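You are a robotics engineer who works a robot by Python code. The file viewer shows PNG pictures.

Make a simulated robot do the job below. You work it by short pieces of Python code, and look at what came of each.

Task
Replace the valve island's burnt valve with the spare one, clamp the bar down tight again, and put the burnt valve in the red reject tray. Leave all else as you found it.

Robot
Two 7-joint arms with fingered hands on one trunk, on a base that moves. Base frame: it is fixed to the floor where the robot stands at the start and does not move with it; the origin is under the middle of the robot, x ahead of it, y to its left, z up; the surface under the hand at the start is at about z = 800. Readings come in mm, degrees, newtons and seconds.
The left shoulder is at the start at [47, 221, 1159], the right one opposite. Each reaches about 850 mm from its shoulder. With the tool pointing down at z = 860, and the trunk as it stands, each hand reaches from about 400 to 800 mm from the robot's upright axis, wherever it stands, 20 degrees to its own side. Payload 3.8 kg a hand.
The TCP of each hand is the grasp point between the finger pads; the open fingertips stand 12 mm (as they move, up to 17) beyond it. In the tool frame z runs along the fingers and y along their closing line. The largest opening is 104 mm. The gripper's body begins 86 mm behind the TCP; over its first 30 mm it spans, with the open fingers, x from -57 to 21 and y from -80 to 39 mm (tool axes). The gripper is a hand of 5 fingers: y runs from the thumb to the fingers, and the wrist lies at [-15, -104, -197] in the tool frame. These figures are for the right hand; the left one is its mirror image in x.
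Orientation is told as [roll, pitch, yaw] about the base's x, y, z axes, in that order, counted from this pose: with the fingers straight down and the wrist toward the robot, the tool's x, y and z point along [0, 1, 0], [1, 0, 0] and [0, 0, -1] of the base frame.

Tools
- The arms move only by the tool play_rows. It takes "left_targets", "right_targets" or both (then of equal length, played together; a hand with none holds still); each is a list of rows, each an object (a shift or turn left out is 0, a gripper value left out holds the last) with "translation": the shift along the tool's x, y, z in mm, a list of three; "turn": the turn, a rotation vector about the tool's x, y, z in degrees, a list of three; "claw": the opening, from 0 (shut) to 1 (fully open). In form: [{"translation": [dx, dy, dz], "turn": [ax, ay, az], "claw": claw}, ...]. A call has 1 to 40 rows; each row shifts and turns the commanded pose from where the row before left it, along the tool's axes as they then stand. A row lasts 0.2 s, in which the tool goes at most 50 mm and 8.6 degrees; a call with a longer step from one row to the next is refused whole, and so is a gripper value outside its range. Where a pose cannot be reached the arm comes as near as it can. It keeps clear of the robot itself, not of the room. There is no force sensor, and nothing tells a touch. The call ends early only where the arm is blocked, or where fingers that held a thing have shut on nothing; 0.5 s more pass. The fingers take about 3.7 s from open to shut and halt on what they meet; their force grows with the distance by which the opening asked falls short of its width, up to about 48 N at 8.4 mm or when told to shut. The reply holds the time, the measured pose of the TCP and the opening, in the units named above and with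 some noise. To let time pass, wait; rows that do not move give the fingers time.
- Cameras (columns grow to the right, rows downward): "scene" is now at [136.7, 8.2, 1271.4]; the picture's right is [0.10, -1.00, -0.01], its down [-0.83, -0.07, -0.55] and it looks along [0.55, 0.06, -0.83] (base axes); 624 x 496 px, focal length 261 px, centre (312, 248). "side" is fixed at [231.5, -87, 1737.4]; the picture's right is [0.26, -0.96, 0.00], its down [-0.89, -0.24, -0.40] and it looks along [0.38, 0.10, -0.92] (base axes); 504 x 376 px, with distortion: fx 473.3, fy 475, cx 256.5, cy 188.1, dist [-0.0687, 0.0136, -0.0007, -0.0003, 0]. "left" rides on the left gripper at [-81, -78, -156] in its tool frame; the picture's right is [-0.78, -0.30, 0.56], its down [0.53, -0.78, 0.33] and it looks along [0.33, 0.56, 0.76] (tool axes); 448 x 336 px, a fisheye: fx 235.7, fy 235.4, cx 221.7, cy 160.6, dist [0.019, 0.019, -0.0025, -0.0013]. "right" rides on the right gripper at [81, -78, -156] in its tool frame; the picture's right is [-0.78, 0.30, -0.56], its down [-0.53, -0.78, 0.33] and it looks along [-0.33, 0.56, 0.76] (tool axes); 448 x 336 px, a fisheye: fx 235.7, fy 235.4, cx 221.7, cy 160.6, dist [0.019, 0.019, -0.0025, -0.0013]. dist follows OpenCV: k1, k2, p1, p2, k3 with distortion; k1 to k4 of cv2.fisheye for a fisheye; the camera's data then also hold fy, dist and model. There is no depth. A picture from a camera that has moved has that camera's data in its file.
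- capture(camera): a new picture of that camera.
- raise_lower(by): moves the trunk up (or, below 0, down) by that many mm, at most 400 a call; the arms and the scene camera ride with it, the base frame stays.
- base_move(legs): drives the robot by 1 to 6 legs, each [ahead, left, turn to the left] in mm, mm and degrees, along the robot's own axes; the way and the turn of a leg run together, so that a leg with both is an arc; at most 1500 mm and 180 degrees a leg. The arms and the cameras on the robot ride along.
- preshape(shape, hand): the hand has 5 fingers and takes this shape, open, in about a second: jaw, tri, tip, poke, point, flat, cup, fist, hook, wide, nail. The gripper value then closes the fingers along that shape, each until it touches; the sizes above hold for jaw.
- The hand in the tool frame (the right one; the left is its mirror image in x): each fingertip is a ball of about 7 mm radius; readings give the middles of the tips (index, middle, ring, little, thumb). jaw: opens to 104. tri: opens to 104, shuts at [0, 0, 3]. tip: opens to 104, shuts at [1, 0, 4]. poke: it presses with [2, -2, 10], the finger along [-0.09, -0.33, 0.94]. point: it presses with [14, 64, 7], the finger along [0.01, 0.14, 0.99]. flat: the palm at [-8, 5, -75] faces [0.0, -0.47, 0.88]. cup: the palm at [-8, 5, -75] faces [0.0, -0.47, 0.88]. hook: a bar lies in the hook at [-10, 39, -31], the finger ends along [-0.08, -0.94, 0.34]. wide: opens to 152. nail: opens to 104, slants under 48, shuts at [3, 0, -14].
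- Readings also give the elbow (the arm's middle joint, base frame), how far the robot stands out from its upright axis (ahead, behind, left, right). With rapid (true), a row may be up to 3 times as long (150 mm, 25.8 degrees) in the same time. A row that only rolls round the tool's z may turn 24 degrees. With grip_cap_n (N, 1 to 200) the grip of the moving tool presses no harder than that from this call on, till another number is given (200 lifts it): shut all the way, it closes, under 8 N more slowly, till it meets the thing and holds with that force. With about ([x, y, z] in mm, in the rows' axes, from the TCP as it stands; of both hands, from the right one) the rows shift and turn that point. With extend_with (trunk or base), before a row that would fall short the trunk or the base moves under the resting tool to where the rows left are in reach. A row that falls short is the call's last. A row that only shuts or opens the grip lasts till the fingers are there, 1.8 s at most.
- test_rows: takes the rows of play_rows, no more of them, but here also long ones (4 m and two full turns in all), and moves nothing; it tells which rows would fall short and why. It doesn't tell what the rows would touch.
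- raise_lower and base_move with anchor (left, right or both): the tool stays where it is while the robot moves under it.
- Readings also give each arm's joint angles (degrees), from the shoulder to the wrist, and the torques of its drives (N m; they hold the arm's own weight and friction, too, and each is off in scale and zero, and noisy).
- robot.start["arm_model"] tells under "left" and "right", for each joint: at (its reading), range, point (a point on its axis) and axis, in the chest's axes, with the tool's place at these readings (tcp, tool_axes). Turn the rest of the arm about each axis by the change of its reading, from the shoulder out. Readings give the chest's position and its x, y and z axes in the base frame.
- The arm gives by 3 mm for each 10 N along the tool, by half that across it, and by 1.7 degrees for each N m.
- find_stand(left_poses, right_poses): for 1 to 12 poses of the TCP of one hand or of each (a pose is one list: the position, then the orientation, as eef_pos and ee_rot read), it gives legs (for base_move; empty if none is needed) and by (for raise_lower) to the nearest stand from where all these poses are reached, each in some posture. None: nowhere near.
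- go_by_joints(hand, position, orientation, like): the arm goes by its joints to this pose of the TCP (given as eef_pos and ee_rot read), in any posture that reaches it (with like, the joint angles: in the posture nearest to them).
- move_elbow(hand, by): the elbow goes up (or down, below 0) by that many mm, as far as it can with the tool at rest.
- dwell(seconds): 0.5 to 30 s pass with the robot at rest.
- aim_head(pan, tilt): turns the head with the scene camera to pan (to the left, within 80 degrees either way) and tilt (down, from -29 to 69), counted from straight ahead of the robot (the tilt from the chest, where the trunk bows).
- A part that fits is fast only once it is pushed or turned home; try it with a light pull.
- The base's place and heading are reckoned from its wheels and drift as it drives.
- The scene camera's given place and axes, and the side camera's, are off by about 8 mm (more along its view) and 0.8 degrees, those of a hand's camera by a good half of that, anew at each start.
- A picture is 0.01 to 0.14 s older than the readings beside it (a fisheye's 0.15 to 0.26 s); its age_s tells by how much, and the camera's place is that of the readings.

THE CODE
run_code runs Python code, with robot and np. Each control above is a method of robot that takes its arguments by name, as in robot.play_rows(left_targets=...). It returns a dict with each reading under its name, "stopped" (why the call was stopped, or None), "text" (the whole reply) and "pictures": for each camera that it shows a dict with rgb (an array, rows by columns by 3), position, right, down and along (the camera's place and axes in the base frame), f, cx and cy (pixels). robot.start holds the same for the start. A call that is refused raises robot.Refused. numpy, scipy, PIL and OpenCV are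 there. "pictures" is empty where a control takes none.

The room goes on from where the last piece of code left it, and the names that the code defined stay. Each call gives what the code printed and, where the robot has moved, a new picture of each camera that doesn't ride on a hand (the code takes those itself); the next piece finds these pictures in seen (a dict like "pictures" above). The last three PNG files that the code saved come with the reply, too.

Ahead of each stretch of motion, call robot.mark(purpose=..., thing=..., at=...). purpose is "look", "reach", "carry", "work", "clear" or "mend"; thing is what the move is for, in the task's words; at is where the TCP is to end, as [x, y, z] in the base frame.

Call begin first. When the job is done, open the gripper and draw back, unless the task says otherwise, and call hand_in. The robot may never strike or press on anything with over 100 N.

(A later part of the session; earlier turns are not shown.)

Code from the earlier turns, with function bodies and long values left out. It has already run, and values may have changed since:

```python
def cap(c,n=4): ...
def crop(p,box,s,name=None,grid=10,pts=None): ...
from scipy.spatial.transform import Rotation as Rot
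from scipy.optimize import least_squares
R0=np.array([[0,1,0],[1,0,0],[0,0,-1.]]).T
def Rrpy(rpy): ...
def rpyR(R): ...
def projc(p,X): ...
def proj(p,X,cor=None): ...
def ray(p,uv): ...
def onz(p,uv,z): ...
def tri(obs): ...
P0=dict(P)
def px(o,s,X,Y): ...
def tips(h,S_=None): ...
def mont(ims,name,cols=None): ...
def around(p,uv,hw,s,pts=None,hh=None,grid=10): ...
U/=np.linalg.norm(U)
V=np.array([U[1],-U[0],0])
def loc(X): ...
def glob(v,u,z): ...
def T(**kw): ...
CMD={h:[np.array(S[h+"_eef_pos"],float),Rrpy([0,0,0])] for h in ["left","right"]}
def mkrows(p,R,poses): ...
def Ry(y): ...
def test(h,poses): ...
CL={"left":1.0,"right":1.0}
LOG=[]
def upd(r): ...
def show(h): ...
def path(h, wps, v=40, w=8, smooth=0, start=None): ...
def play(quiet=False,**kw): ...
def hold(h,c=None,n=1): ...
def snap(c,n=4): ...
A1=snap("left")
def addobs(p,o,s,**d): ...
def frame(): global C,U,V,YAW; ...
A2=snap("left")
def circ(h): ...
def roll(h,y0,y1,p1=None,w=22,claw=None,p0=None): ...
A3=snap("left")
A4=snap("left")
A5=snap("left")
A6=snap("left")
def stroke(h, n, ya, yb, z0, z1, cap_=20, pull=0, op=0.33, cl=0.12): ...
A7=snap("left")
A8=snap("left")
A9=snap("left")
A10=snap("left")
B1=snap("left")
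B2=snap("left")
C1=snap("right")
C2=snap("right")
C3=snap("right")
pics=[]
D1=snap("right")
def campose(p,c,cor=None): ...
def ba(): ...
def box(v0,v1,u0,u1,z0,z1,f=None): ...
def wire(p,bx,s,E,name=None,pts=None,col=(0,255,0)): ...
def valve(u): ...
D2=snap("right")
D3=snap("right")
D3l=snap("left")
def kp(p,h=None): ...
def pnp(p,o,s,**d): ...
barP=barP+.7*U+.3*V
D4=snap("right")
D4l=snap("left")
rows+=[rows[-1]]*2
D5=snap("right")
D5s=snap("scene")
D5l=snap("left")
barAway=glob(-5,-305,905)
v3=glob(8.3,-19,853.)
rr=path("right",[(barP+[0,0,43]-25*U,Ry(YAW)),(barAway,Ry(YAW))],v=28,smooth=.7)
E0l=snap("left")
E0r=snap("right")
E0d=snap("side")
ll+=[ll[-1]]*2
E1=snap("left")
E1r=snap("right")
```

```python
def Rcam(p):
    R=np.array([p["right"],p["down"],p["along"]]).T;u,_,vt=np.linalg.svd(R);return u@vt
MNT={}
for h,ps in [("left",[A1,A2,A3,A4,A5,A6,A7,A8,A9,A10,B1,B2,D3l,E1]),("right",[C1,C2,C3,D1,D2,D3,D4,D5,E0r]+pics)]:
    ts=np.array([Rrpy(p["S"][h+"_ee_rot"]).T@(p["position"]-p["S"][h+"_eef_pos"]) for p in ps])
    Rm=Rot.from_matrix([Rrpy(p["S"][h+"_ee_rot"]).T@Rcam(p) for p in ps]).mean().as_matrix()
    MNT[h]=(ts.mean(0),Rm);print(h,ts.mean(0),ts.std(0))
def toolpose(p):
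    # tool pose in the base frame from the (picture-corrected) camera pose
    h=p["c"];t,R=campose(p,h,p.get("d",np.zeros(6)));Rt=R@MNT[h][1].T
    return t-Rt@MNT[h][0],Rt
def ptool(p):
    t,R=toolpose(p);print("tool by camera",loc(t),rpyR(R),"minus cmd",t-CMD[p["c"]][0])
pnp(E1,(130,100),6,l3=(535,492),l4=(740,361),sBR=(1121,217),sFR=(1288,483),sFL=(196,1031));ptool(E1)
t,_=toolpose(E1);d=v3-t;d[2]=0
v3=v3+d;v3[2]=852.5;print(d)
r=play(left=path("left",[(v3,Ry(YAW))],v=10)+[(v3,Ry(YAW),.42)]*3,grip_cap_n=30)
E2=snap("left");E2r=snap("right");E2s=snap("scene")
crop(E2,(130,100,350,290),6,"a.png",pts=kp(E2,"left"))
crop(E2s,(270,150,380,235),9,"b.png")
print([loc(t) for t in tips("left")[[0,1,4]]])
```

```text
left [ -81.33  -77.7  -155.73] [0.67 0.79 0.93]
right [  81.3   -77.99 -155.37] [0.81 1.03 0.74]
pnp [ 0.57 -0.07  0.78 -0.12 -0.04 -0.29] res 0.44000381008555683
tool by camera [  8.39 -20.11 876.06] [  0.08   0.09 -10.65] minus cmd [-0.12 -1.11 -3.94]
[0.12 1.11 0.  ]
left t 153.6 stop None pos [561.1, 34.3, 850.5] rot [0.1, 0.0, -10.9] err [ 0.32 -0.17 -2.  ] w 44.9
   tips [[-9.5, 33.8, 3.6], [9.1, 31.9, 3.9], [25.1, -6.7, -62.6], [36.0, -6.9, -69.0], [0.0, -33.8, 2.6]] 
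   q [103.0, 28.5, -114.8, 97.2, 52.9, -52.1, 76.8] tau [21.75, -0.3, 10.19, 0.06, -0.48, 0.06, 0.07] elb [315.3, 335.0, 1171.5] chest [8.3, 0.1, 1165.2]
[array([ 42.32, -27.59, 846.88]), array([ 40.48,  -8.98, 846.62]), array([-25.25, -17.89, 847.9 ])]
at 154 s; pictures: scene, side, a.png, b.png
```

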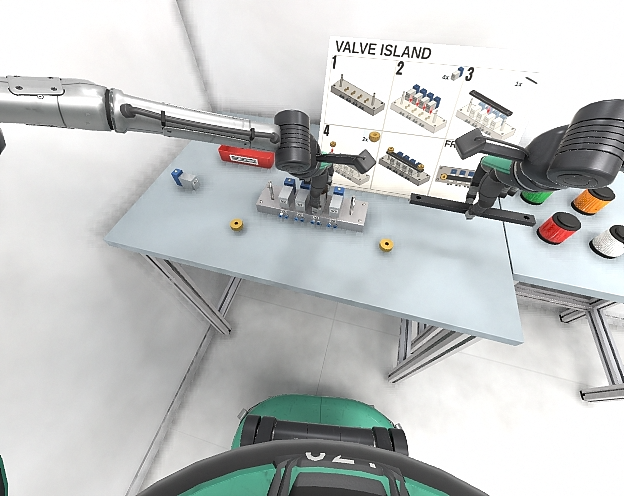

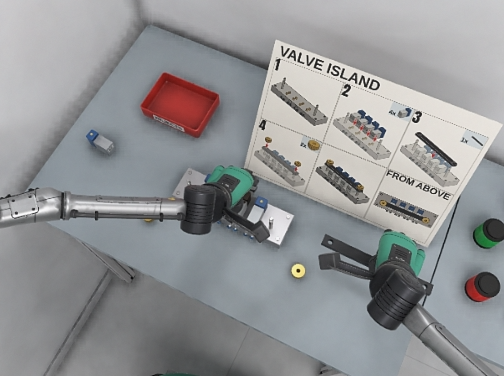

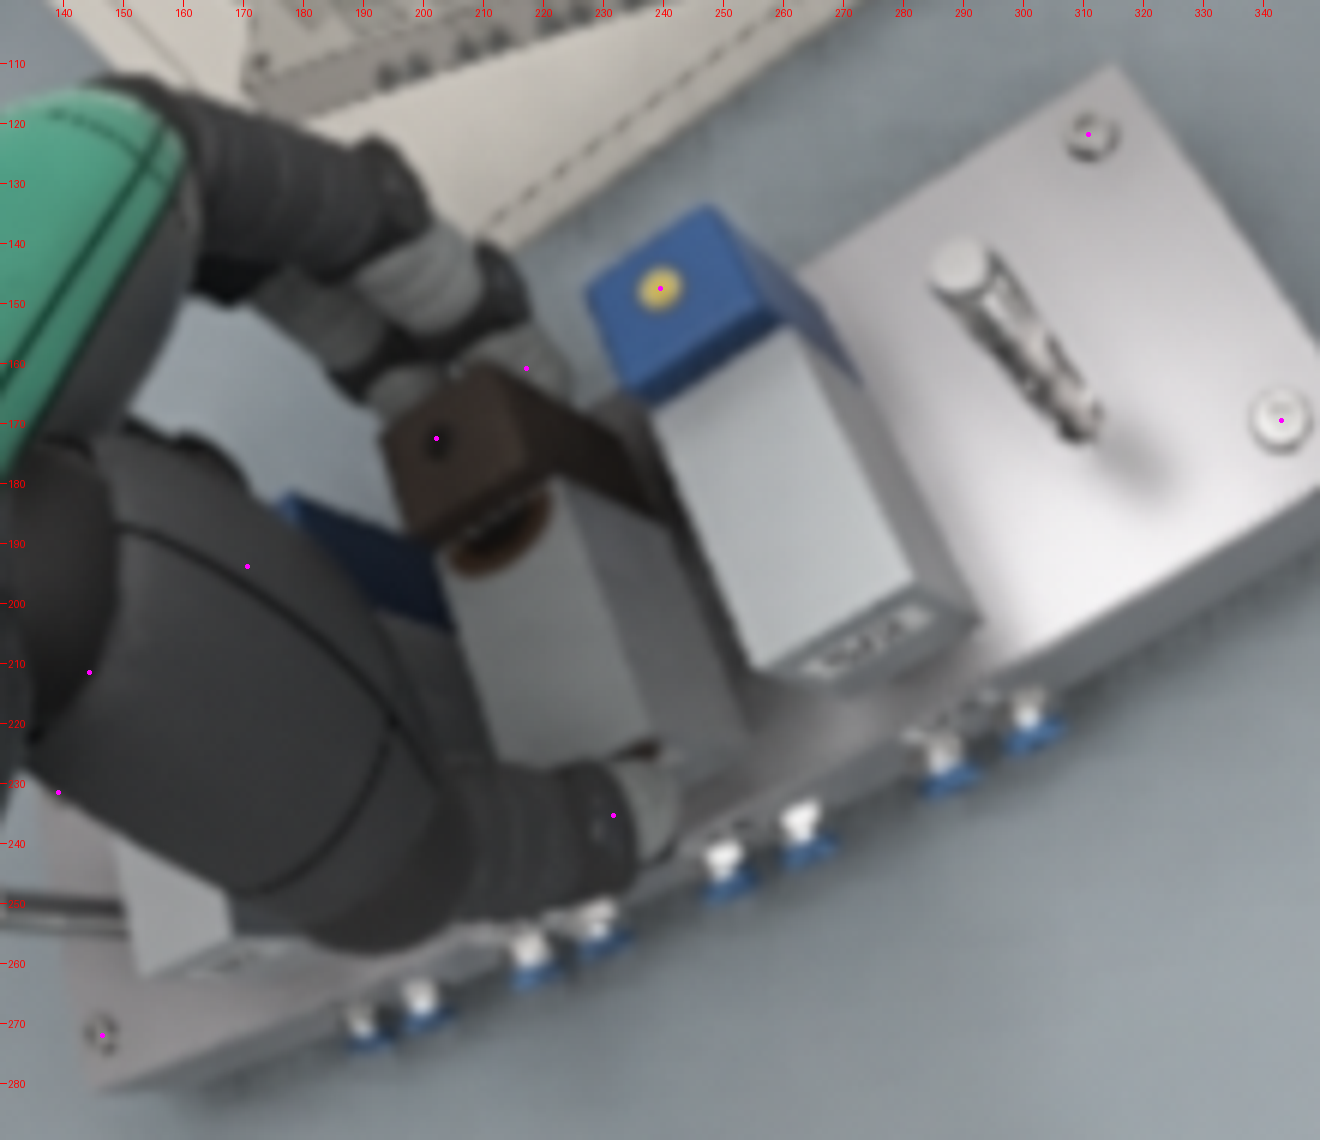

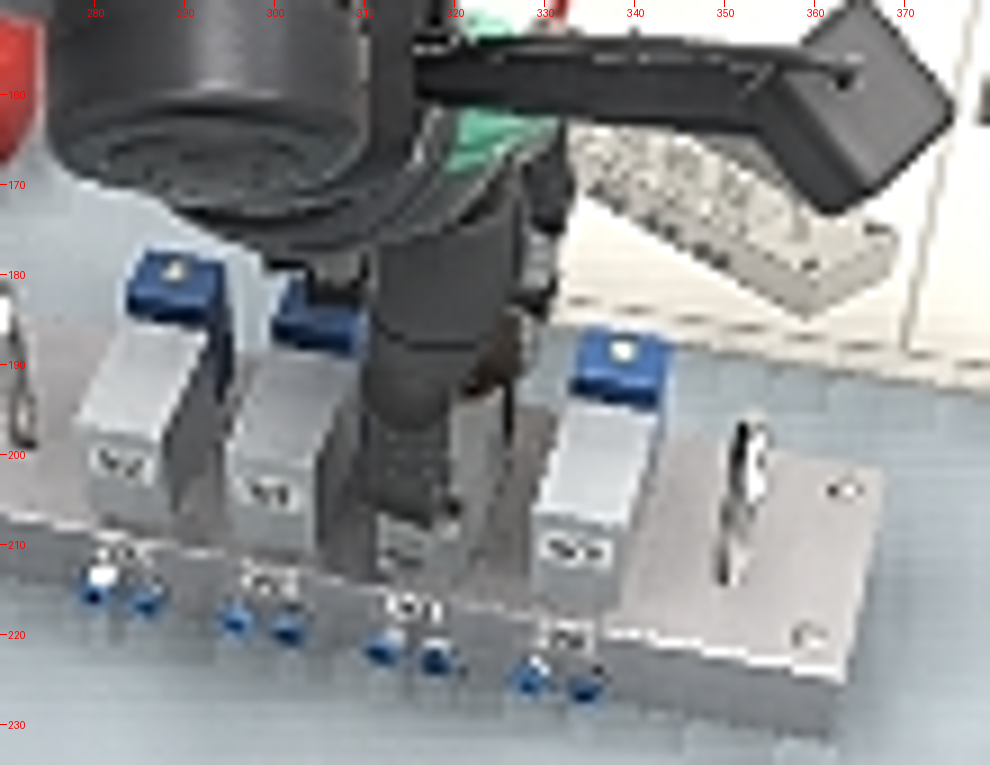

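```python
robot.mark(purpose="work",thing="pull out the burnt valve",at=(v3+[0,0,24]).tolist())
ll=path("left",[(v3+[0,0,24],Ry(YAW))],v=3.5);ll+=[ll[-1]]
r=play(left=ll)
E3=snap("left");E3s=snap("scene")
crop(E3,(130,100,350,290),6,"a.png",pts=kp(E3,"left"))
crop(E3s,(270,150,380,235),9,"b.png")
mont([crop(P0["scene"],(210,115,295,180),8),crop(P0["side"],(135,65,225,145),7),crop(P0["left"],(205,40,300,125),7),crop(B2,(100,40,230,170),5)],"c.png",2)
```

```text
left t 156.0 stop None pos [562.8, 34.5, 872.8] rot [0.1, 0.1, -10.9] err [ 2.02  0.03 -3.7 ] w 45.6
   tips [[-8.6, 32.2, 3.6], [8.0, 32.1, 4.0], [25.0, -3.7, -65.5], [37.0, -5.2, -69.8], [0.2, -35.8, 3.2]] 
   q [106.1, 29.1, -114.5, 98.6, 56.3, -53.2, 75.4] tau [22.51, 0.03, 11.4, -0.69, -0.85, 0.14, 0.1] elb [314.6, 339.7, 1186.0] chest [7.8, 0.2, 1162.8]
at 156 s; pictures: scene, side, a.png, b.png, c.png
```

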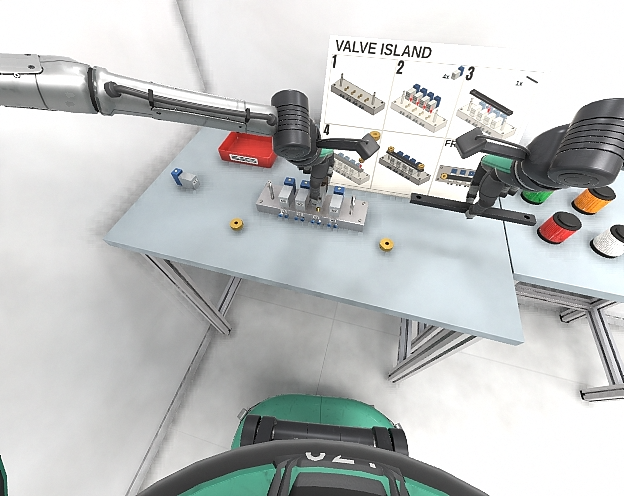

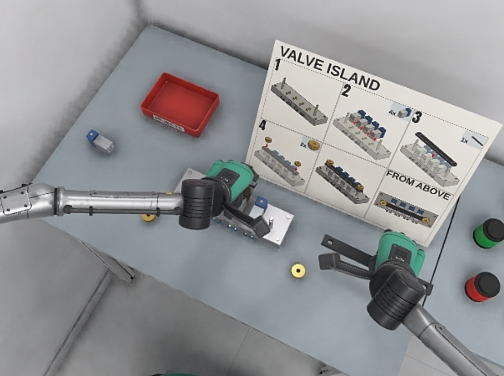

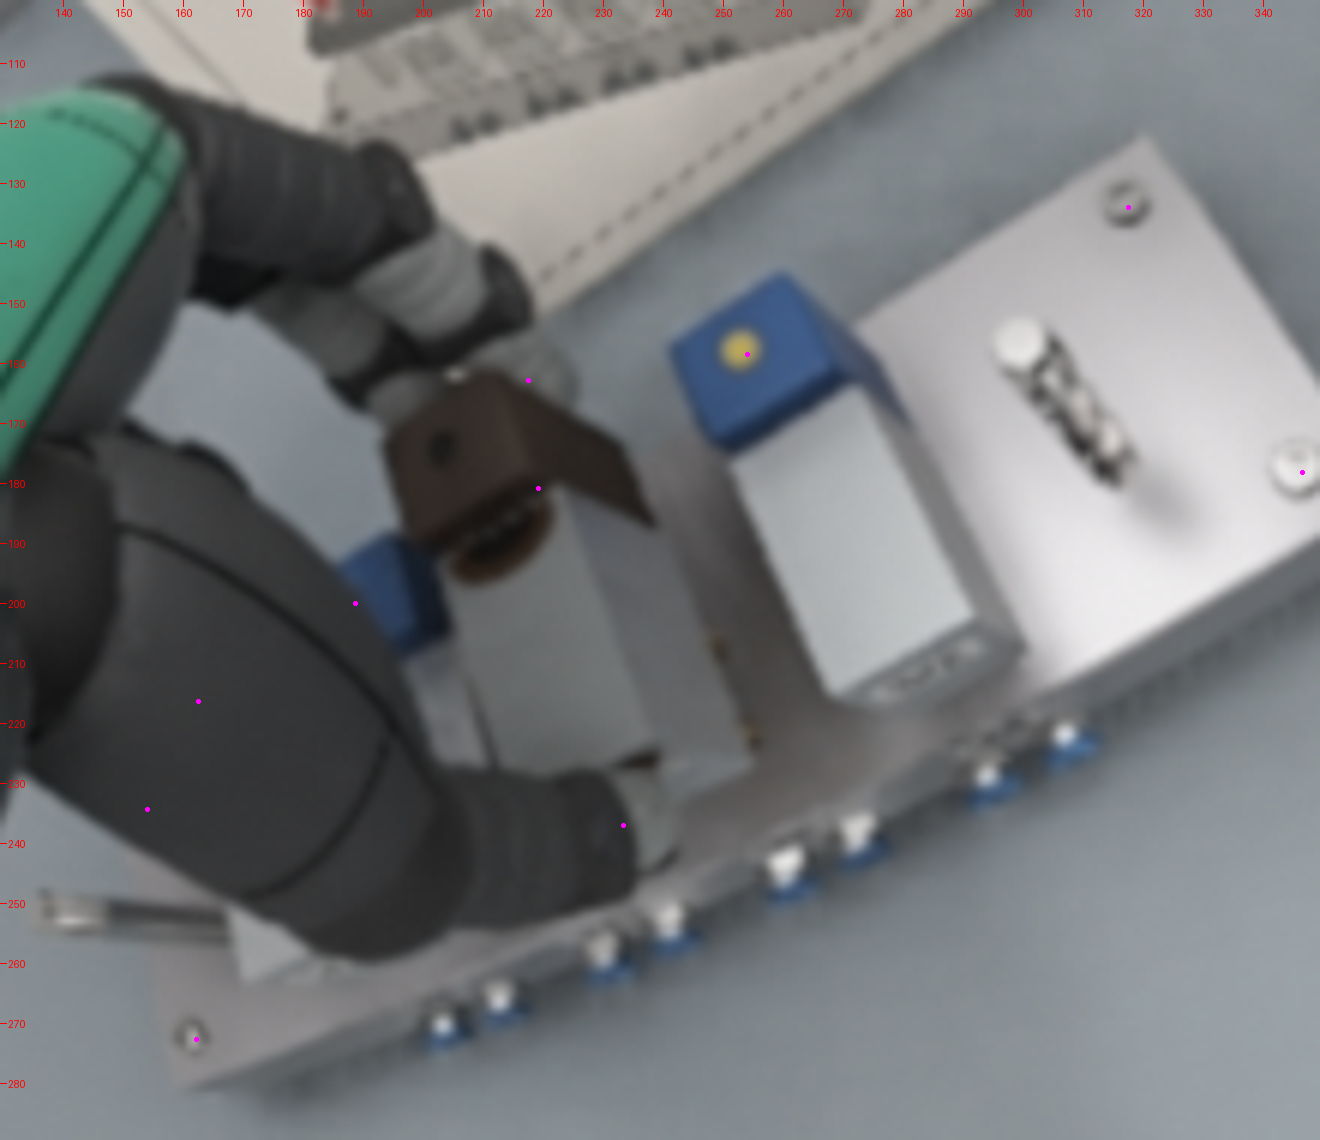

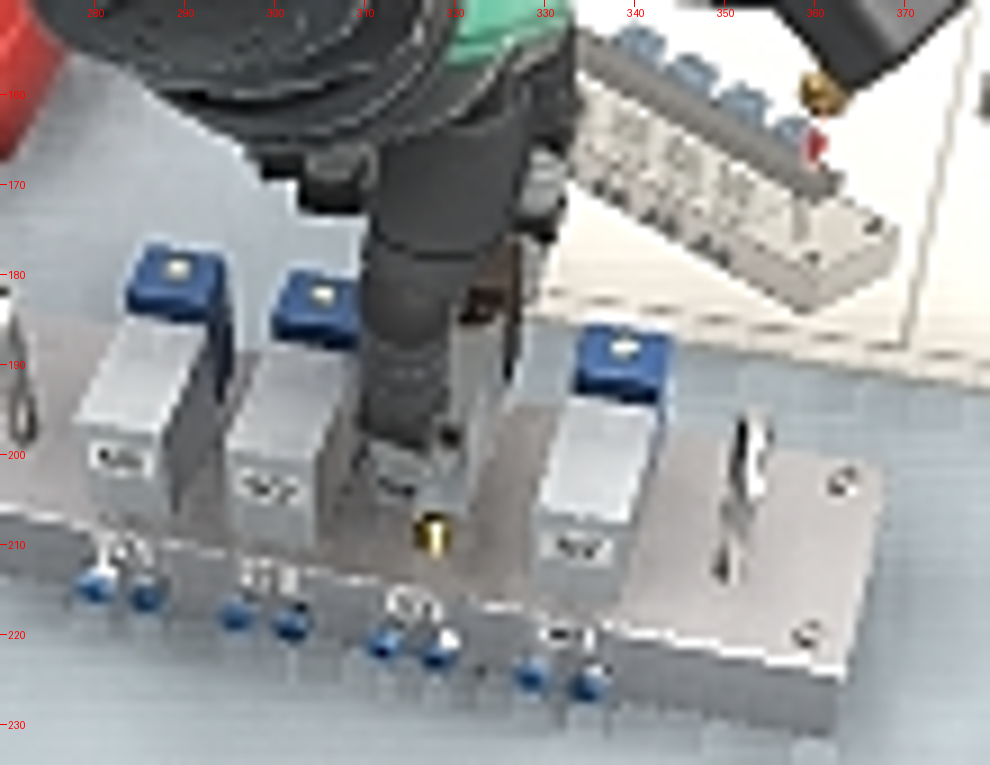

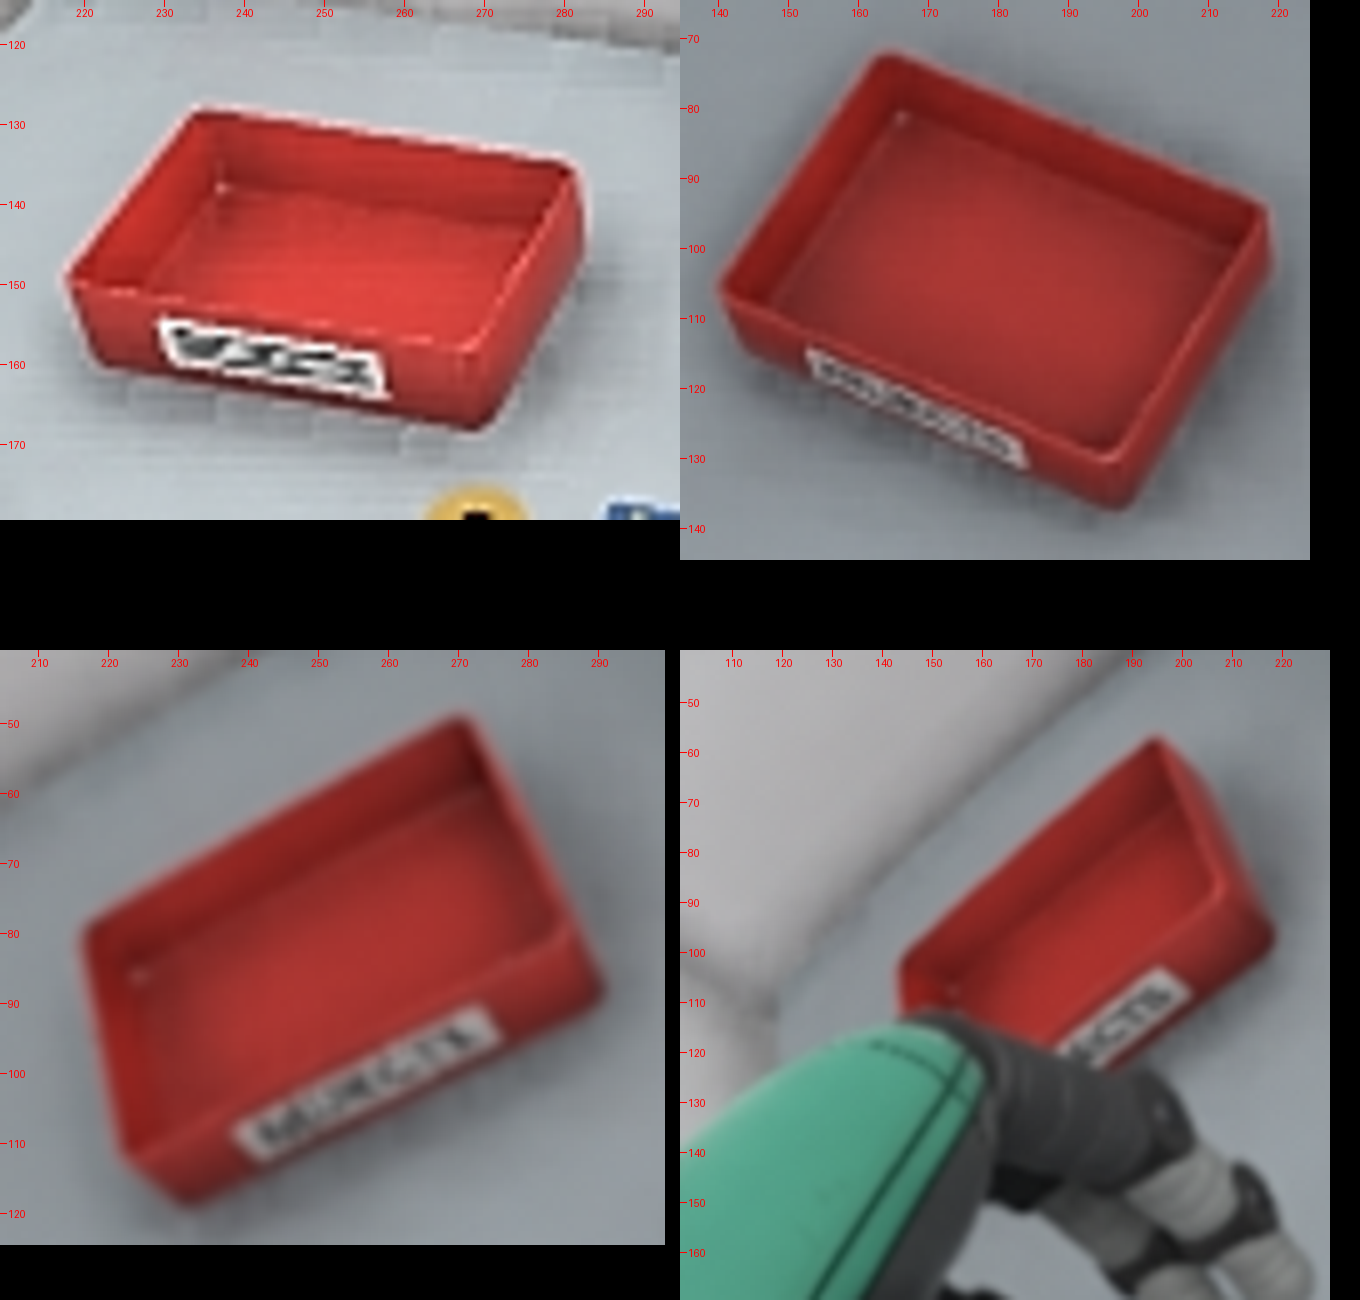

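```python
TR=np.array([tri([(P0["scene"],a),(P0["side"],b),(P0["left"],c)])[0] for a,b,c in [((218,149.5),(140.5,106),(222,111.5)),((268.5,157.5),(196.5,130),(284.5,79)),((281,135.3),(218,94.5),(270.5,48.5)),((234.5,128.3),(163.5,72),(216.5,79))]])
print(TR,[loc(x) for x in TR]);tc=TR.mean(0);print(tc,loc(tc))
def Ryp(y,p):return Rot.from_euler("ZY",[y,-p],degrees=True).as_matrix()@R0
for dv,pit,yw in [(0,0,YAW),(-5,8,YAW),(-5,12,YAW),(-8,12,-25),(-8,8,0),(-8,15,0)]:
    q=tc+dv*V;q[2]=832
    print(dv,pit,yw,test("left",[(v3+[0,0,70],Ry(YAW)),(q+[0,0,60],Ryp(yw,pit)),(q,Ryp(yw,pit))]).split("\n")[0])
q=tc.copy();q[2]=832
print(robot.find_stand(left_poses=[list(q)+[0,0,YAW],[632,375,825,0,0,74],list(v3)+[0,0,YAW]],right_poses=[list(barAway)+[0,0,YAW]])["text"])
```

```text
[[736.64 317.76 835.44]
 [711.58 176.29 833.94]
 [811.4  157.08 834.56]
 [838.09 298.2  834.97]] [array([128.25, 293.19, 835.44]), array([129.96, 149.53, 833.94]), array([231.62, 149.24, 834.56]), array([231.56, 292.86, 834.97])]
[774.43 237.33 834.73] [180.35 221.21 834.73]
0 0 -10.729664305907635 left hand would fall short: row 2, 3 (row 2: the arm is stretched; short by 15.0 mm and 0.0 degrees; the last pose is in reach with the trunk moved by -150.0 mm; with extend_with the robot looks for a place from which the rows are in reach)
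-5 8 -10.729664305907635 every row is in reach
-5 12 -10.729664305907635 every row is in reach
-8 12 -25 every row is in reach
-8 8 0 every row is in reach
-8 15 0 every row is in reach
legs: [[75.0, 0.0, 0.0]]
by: -200.0
at 156 s; pictures: scene, side
```

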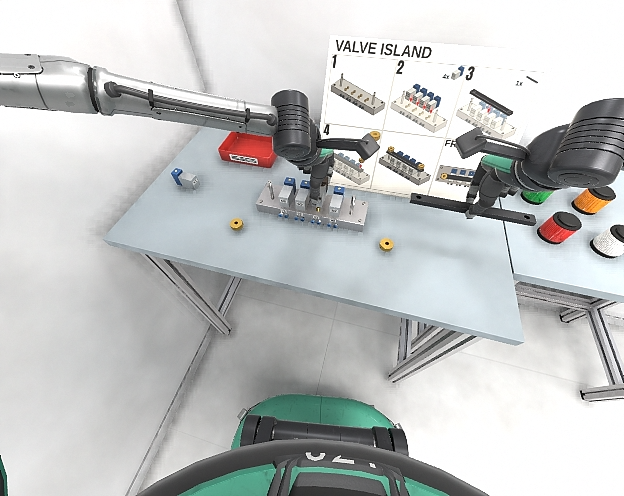

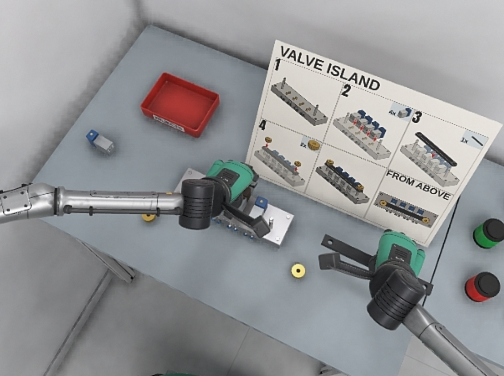

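```python
for dv,pit,yw in [(0,4,25),(0,6,25),(0,8,25),(0,6,30),(0,8,30),(0,8,35)]:
    q=tc+dv*V-8*U;q[2]=834
    print(dv,pit,yw,test("left",[(v3+[0,0,70],Ry(YAW)),(q+[0,0,60],Ryp(yw,pit)),(q,Ryp(yw,pit))]).split("\n")[0][:150])
mont([crop(E0l,(0,0,448,336),2,grid=20),crop(E0d,(75,115,130,165),12)],"a.png")
```

```text
0 4 25 left hand would fall short: row 3 (row 3: the arm is stretched; short by 19.0 mm and 0.0 degrees; the last pose is in reach with the trunk moved by -1
0 6 25 every row is in reach
0 8 25 every row is in reach
0 6 30 left hand would fall short: row 3 (row 3: the arm is stretched; short by 20.0 mm and 0.0 degrees; the last pose is in reach with the trunk moved by -1
0 8 30 every row is in reach
0 8 35 left hand would fall short: row 3 (row 3: the arm is stretched; short by 27.0 mm and 0.0 degrees; the last pose is in reach with the trunk moved by -1
at 156 s; pictures: scene, side, a.png
```

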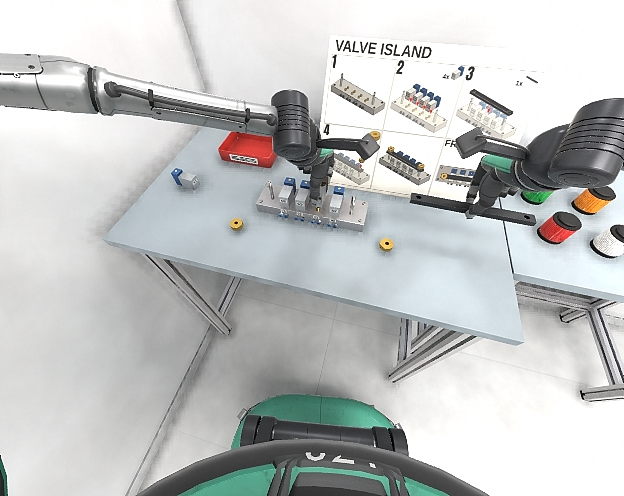

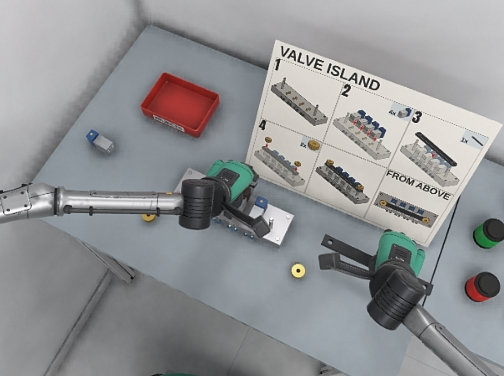

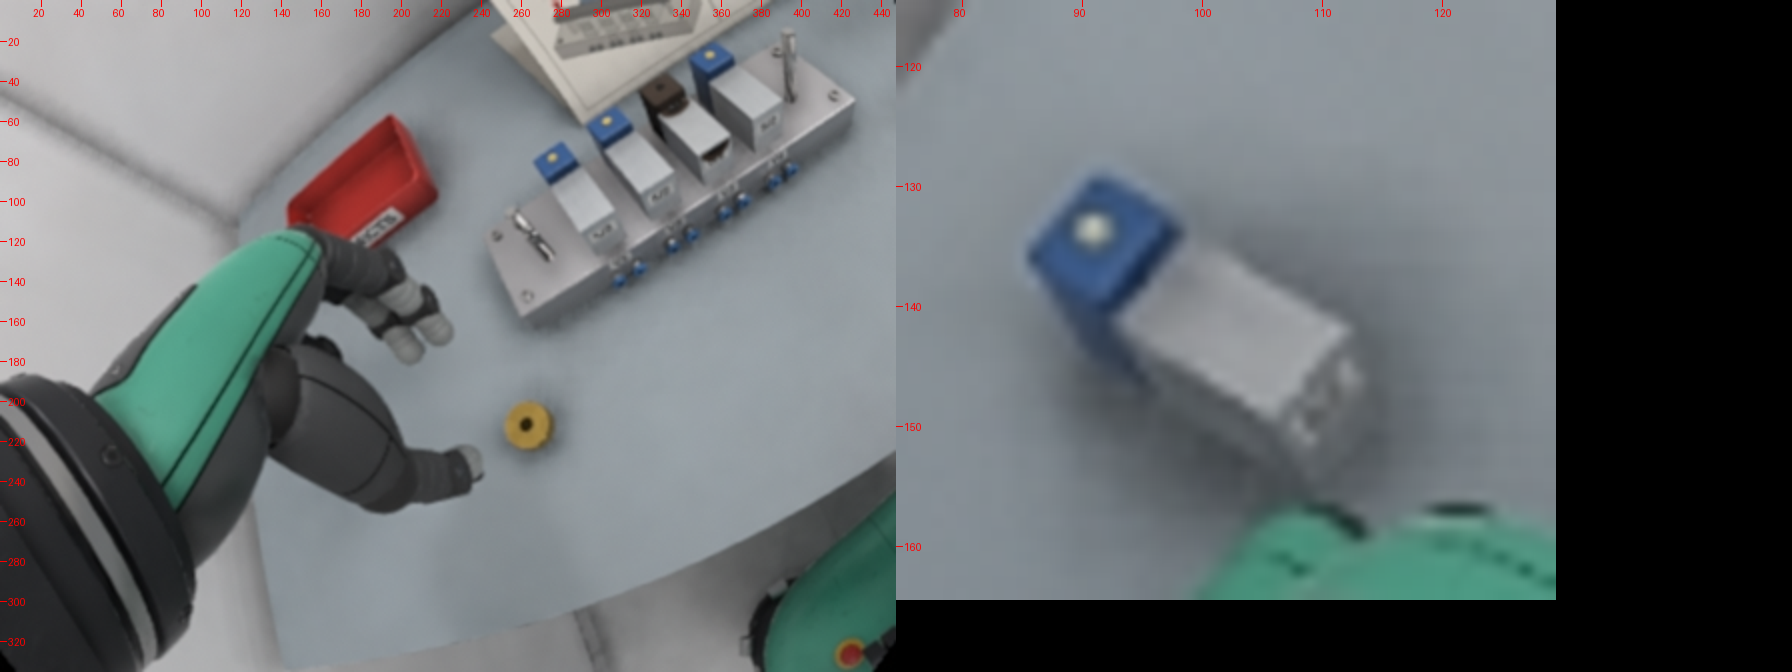

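```python
tq=tc-4*V-8*U;tq[2]=838.;Rt=Ryp(20,10)
robot.mark(purpose="carry",thing="burnt valve to the red reject tray",at=tq.tolist())
ll=path("left",[(v3+[0,0,68],Ry(YAW)),(glob(55,130,925),Ryp(3,5)),(tq+[0,0,55],Rt),(tq+[0,0,10],Rt)],v=24,smooth=.7)
ll+=[(tq+[0,0,z],Rt,CL["left"]) for z in (4,0,0)]
t_=test("left",ll).split("\n")[0];print(t_)
if "every" in t_:r=play(left=ll);show("right")
F1=snap("left");F1s=snap("scene");F1r=snap("right");F1d=snap("side")
crop(F1,(100,60,448,336),4,"a.png",grid=20)
mont([crop(F1s,(200,100,300,180),7),crop(F1s,(280,170,380,240),7)],"b.png")
```

```text
every row is in reach
left t 160.7 stop None pos [769.6, 229.8, 834.0] rot [0.1, -10.1, 20.0] err [ 0.59 -0.42 -4.  ] w 46.4
   tips [[-9.3, 31.0, 4.2], [8.2, 31.1, 3.4], [25.0, -3.7, -65.5], [37.0, -5.2, -69.8], [0.2, -35.8, 3.2]] 
   q [91.0, 15.7, -113.8, 37.0, 60.8, -40.2, 68.1] tau [29.15, 0.8, 5.65, -1.87, -0.83, 0.31, 0.12] elb [333.6, 275.6, 1111.2] chest [8.2, 0.1, 1162.9]
right t 160.7 stop None pos [494.0, -244.3, 906.1] rot [0.1, 0.0, -10.7] err [-0.35  0.86  1.1 ] w 12.5
   tips [[0.3, 12.8, 4.1], [-9.4, -2.5, -59.1], [-24.3, -3.8, -65.5], [-36.6, -6.2, -69.7], [0.6, -15.2, 1.7]] 
   q [117.5, 66.9, -122.0, 123.6, -128.7, 63.0, -100.4] tau [10.45, -2.74, 7.61, -0.24, -0.74, -0.22, 0.1] elb [182.6, -478.9, 1190.6] chest [8.2, 0.1, 1162.9]
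at 161 s; pictures: scene, side, a.png, b.png
```

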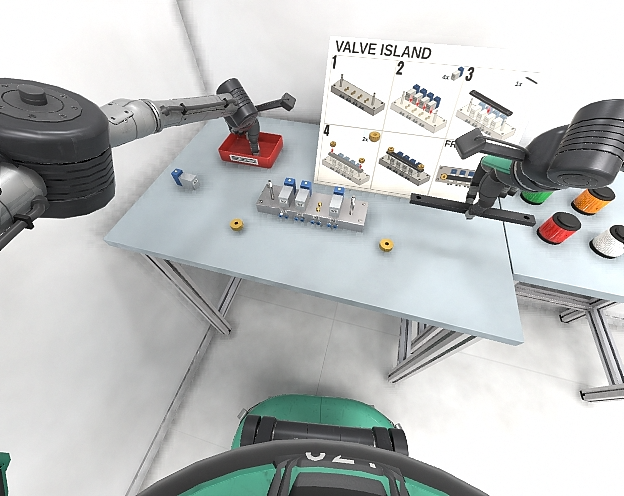

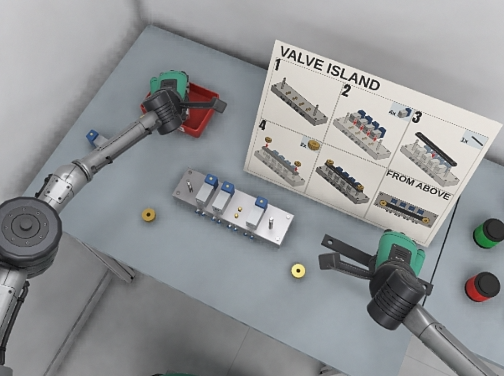

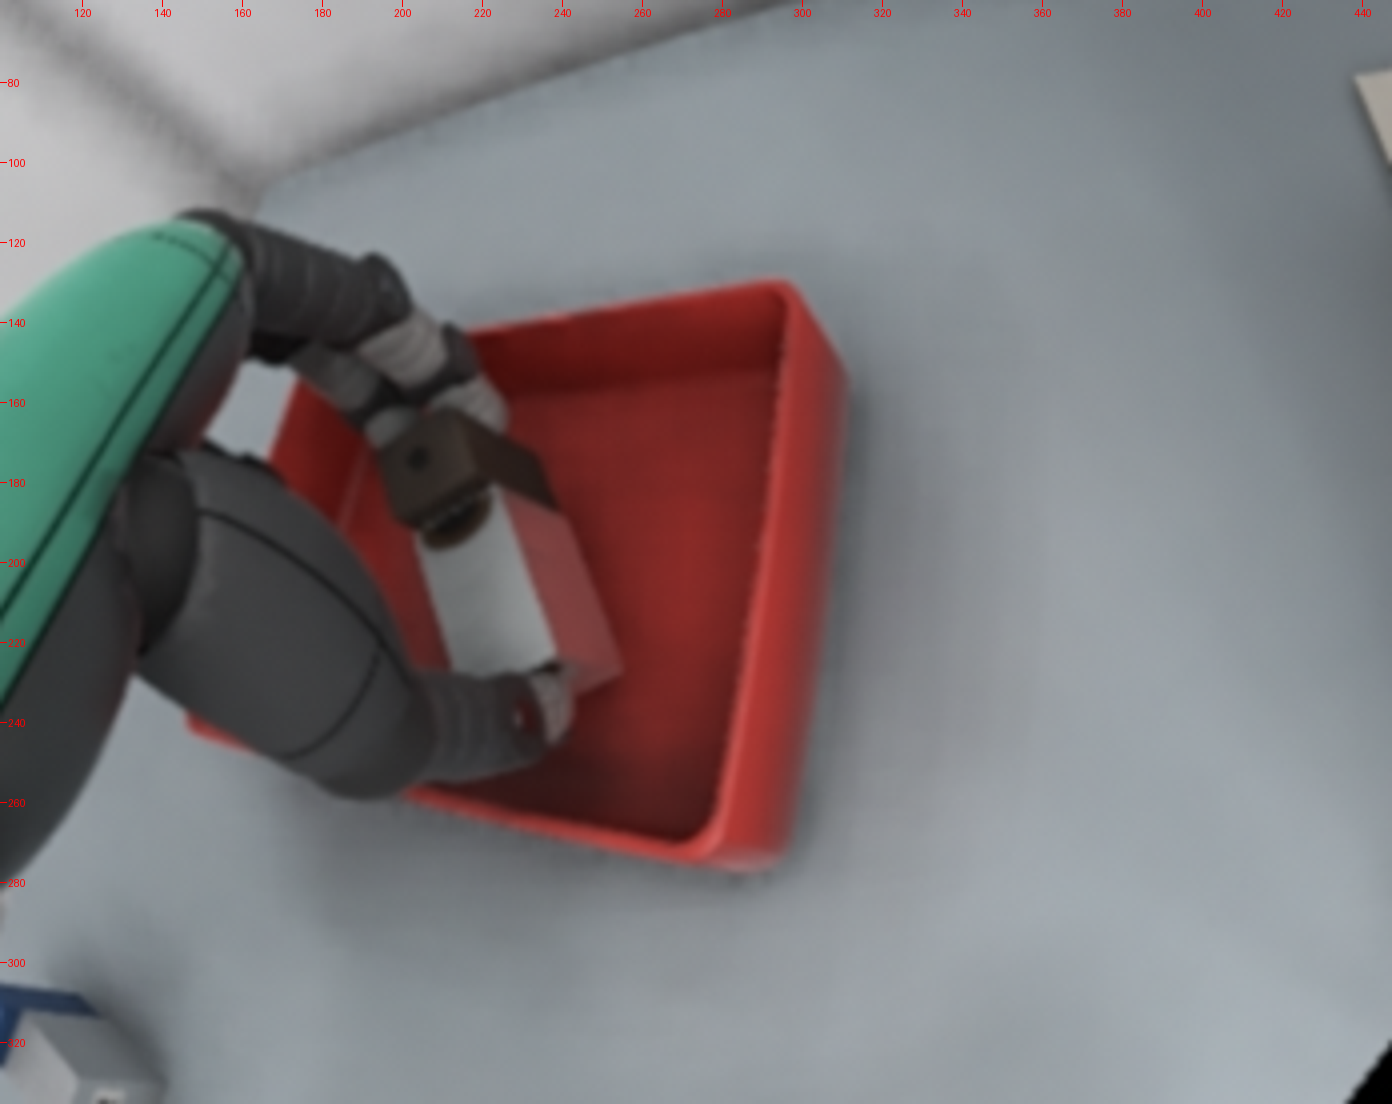

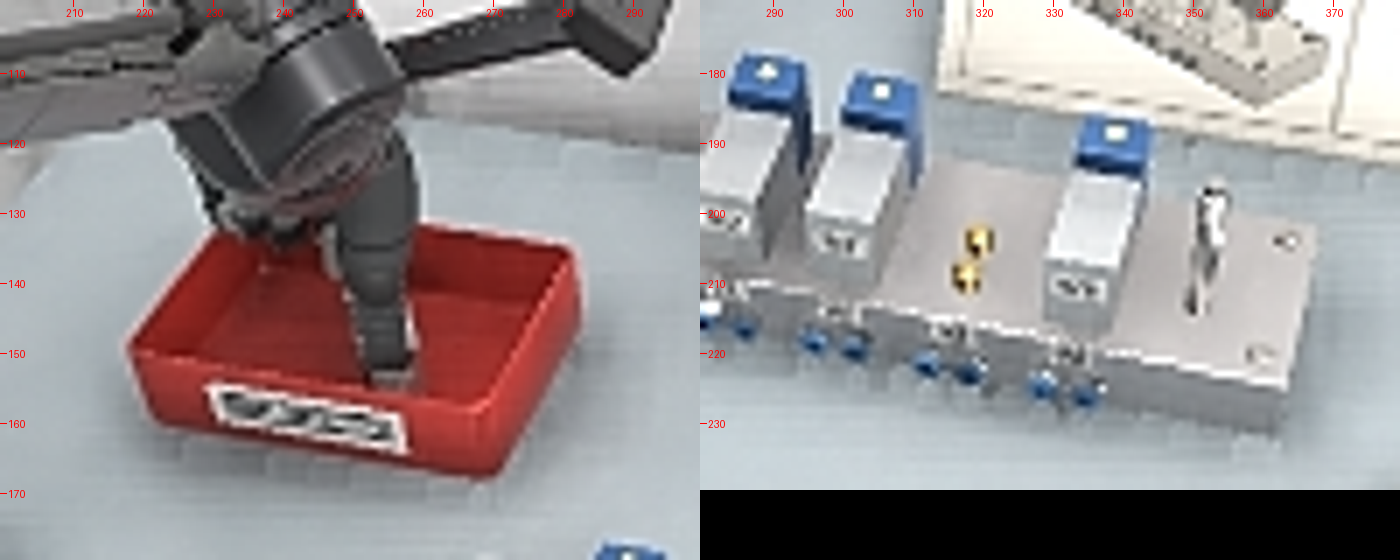

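```python
VM=dict(led=(28.7,0,38.8),cFL=(19.7,11,38),cFR=(19.7,-11,38),cBL=(36.5,11,38),cBR=(36.5,-11,38),bFL=(-20,11,31.7),bFR=(-20,-11,31.7))
def vf(q,z0=801):
    c,s=np.cos(np.radians(q[2])),np.sin(np.radians(q[2]))
    return lambda v,u,z:np.array([q[0]+c*v-s*u,q[1]+s*v+c*u,z0+z])
ob=[(E0d,k,px((75,115),12,x-896,y)) for k,(x,y) in dict(led=(1093,229),cFL=(1108,313),cFR=(1182,228),cBL=(1026,254),cBR=(1100,171),bFL=(1274,421),bFR=(1352,327)).items()]
ob+=[(P0["scene"],"led",(175.6,170.9)),(P0["left"],"led",(204.3,168.9)),(P0["scene"],"bFL",(191,180.7)),(P0["scene"],"bFR",(195.7,175.5)),(P0["left"],"bFL",(228.8,169.2)),(P0["left"],"bFR",(227.5,158.3))]
q=least_squares(lambda q:np.concatenate([proj(p,vf(q,800)(*VM[k]))[0]-uv for p,k,uv in ob]),[632,370,74]);print(q.x,q.fun);SP=q.x
spG=vf(SP)(8.3,0,27.5);print(spG)
r=play(left=[(tq-[0,0,1],Rt,CL["left"])],quiet=True)
robot.mark(purpose="clear",thing="burnt valve in the red reject tray",at=(tq+[0,0,50]).tolist())
ll=hold("left",.61);ll+=path("left",[(tq+[0,0,48],Rt)],v=16,start=ll[-1])
r=play(left=ll,quiet=True)
F2=snap("left")
robot.mark(purpose="reach",thing="spare valve",at=spG.tolist())
ll=path("left",[(spG+[0,0,62],Ry(SP[2]),.72),(spG+[0,0,32],Ry(SP[2]),.72)],v=28,smooth=.7);ll+=[ll[-1]]*2
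t_=test("left",ll).split("\n")[0];print(t_)
if "every" in t_:r=play(left=ll)
G1=snap("left");G1s=snap("scene");G1d=snap("side")
def vbox(f):return box(-20,20,-11,11,0,31.7,f)+box(19.7,36.5,-11,11,2,38,f)
wire(G1,(170,120,310,280),8,vbox(vf(SP)),"a.png",pts=proj(G1,tips("left")[[0,1,4]]))
crop(F2,(100,60,448,336),3,"b.png",grid=20)
```

```text
[629.6  368.16  73.06] [ 0.26  0.4  -0.98 -0.78 -0.74 -1.16  0.05  0.59  0.3   0.1  -0.05  0.09 -0.22  0.36  0.44  0.08  0.54  0.2  -0.28 -0.    0.4  -0.43 -0.09 -0.16  0.47 -0.14]
[632.02 376.1  828.5 ]
every row is in reach
left t 166.3 stop None pos [633.6, 375.3, 857.4] rot [0.1, 0.0, 72.9] err [ 1.58 -0.8  -3.1 ] w 75.5
   tips [[-8.9, 43.8, 3.4], [8.2, 44.5, 4.4], [25.0, -7.3, -54.7], [35.8, -7.6, -62.1], [0.2, -45.2, 3.2]] 
   q [100.6, 38.4, -115.0, 65.5, 64.8, -78.7, 107.7] tau [24.91, -1.34, 8.09, -1.22, -0.95, -0.39, 0.06] elb [292.7, 382.9, 1158.3] chest [8.2, 0.0, 1162.7]
at 166 s; pictures: scene, side, a.png, b.png
```

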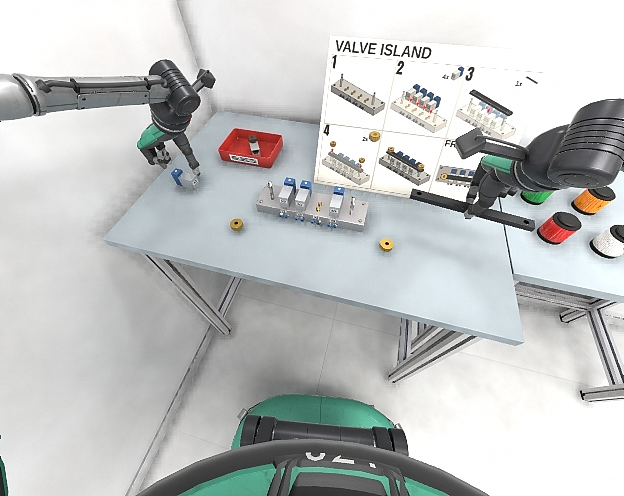

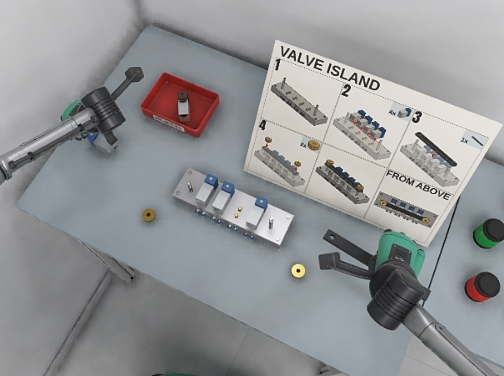

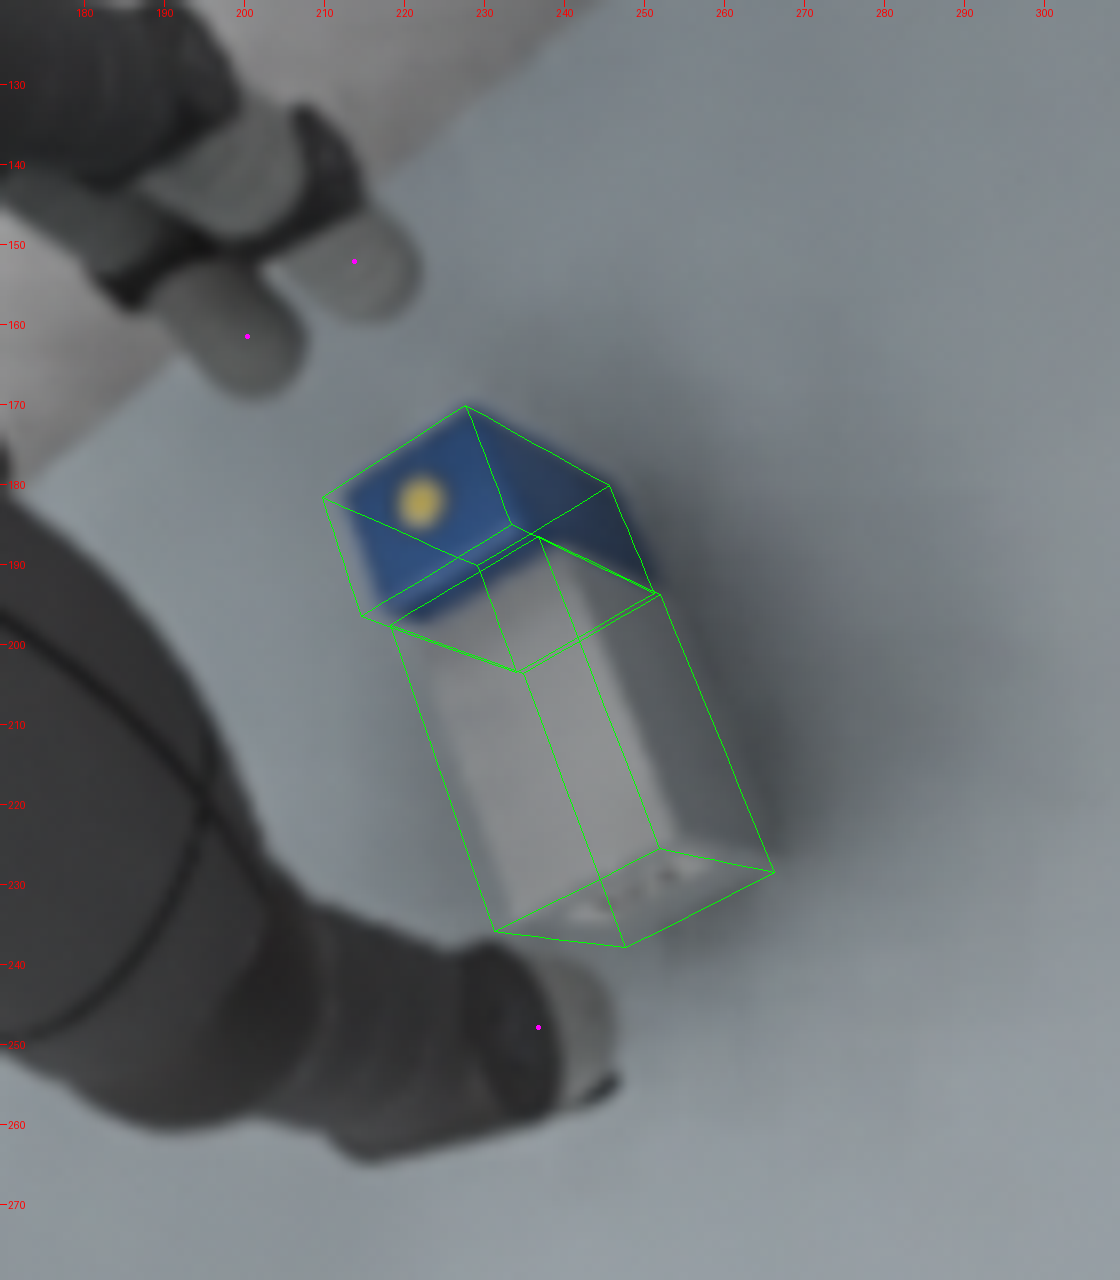

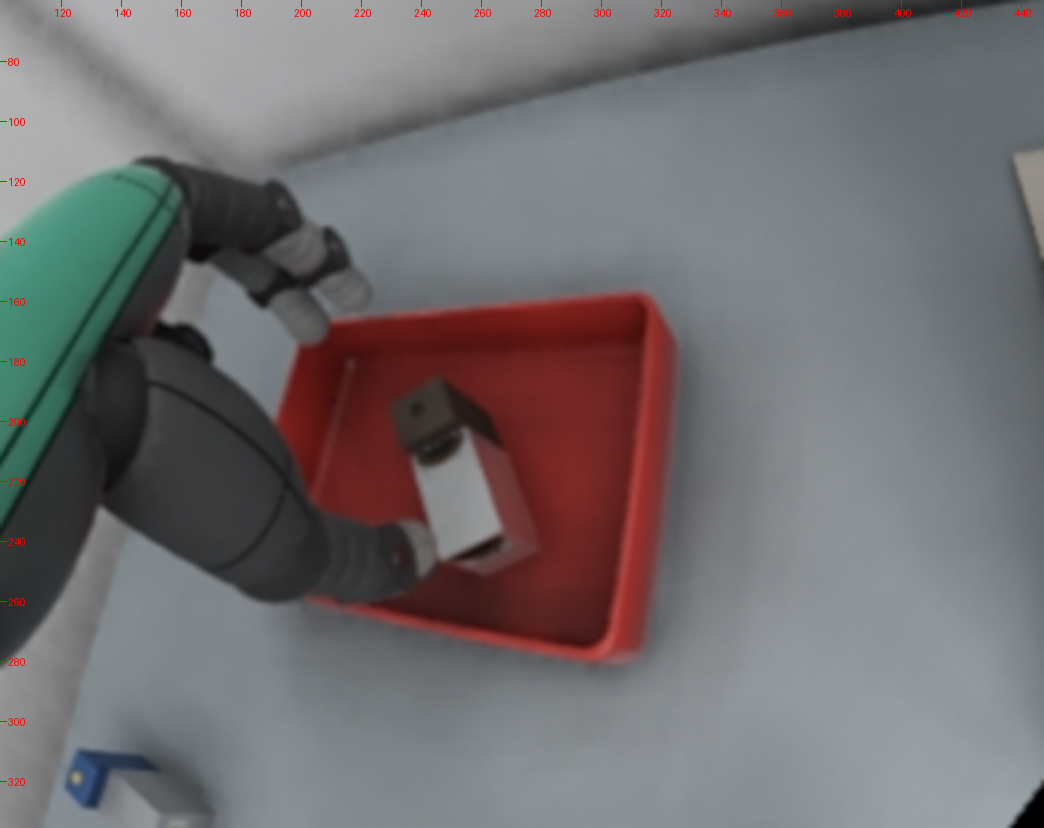

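```python
G1r=snap("right");show("right")
mont([crop(p,(90,70,310,280),3.3) for p in (D5,E1r,F1r,G1r)],"a.png",2)
mont([crop(G1s,(400,140,550,245),6),crop(G1d,(310,205,450,310),6)],"b.png")
for s in LOG[-16:]:print(s["t"],s["right_fingertips"][0],s["right_fingertips"][4],s["right_grip_width"])
```

```text
right t 166.3 stop None pos [493.9, -244.4, 906.2] rot [0.1, 0.0, -10.7] err [-0.45  0.76  1.2 ] w 12.3
   tips [[0.3, 12.8, 4.1], [-9.4, -2.5, -59.1], [-24.3, -3.8, -65.5], [-36.6, -6.2, -69.7], [2.6, -15.4, 2.3]] 
   q [117.6, 66.9, -121.9, 123.6, -128.7, 63.1, -100.4] tau [10.56, -3.06, 7.79, -0.98, -0.72, -0.23, 0.11] elb [182.6, -478.9, 1190.6] chest [8.2, 0.0, 1162.7]
130.5 [8.5, 17.1, 3.9] [0.7, -16.5, 1.8] 21.6
133.6 [8.4, 16.5, 2.6] [0.3, -18.6, 3.6] 22.8
135.9 [7.5, 32.2, 2.9] [-0.6, -34.3, 3.6] 50.8
136.8 [1.6, 57.9, 1.8] [-1.2, -58.9, 2.4] 92.7
140.2 [0.3, 23.3, 3.6] [-0.2, -23.4, 2.9] 31.2
141.3 [0.3, 23.3, 3.6] [0.2, -24.6, 3.4] 31.3
143.2 [0.3, 12.0, 4.7] [0.3, -16.2, 1.5] 13.1
145.1 [0.3, 12.0, 4.7] [0.3, -16.2, 1.5] 12.6
148.2 [0.3, 12.8, 4.1] [0.6, -15.2, 1.7] 12.5
150.7 [0.3, 12.8, 4.1] [0.6, -15.2, 1.7] 12.5
153.6 [0.3, 12.8, 4.1] [0.6, -15.2, 1.7] 12.5
156.0 [0.3, 12.8, 4.1] [0.6, -15.2, 1.7] 12.5
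160.7 [0.3, 12.8, 4.1] [0.6, -15.2, 1.7] 12.5
161.5 [0.3, 12.8, 4.1] [-1.1, -15.5, 2.5] 12.3
163.9 [0.3, 12.8, 4.1] [-0.2, -15.0, 1.2] 12.2
166.3 [0.3, 12.8, 4.1] [2.6, -15.4, 2.3] 12.3
at 166 s; pictures: a.png, b.png
```

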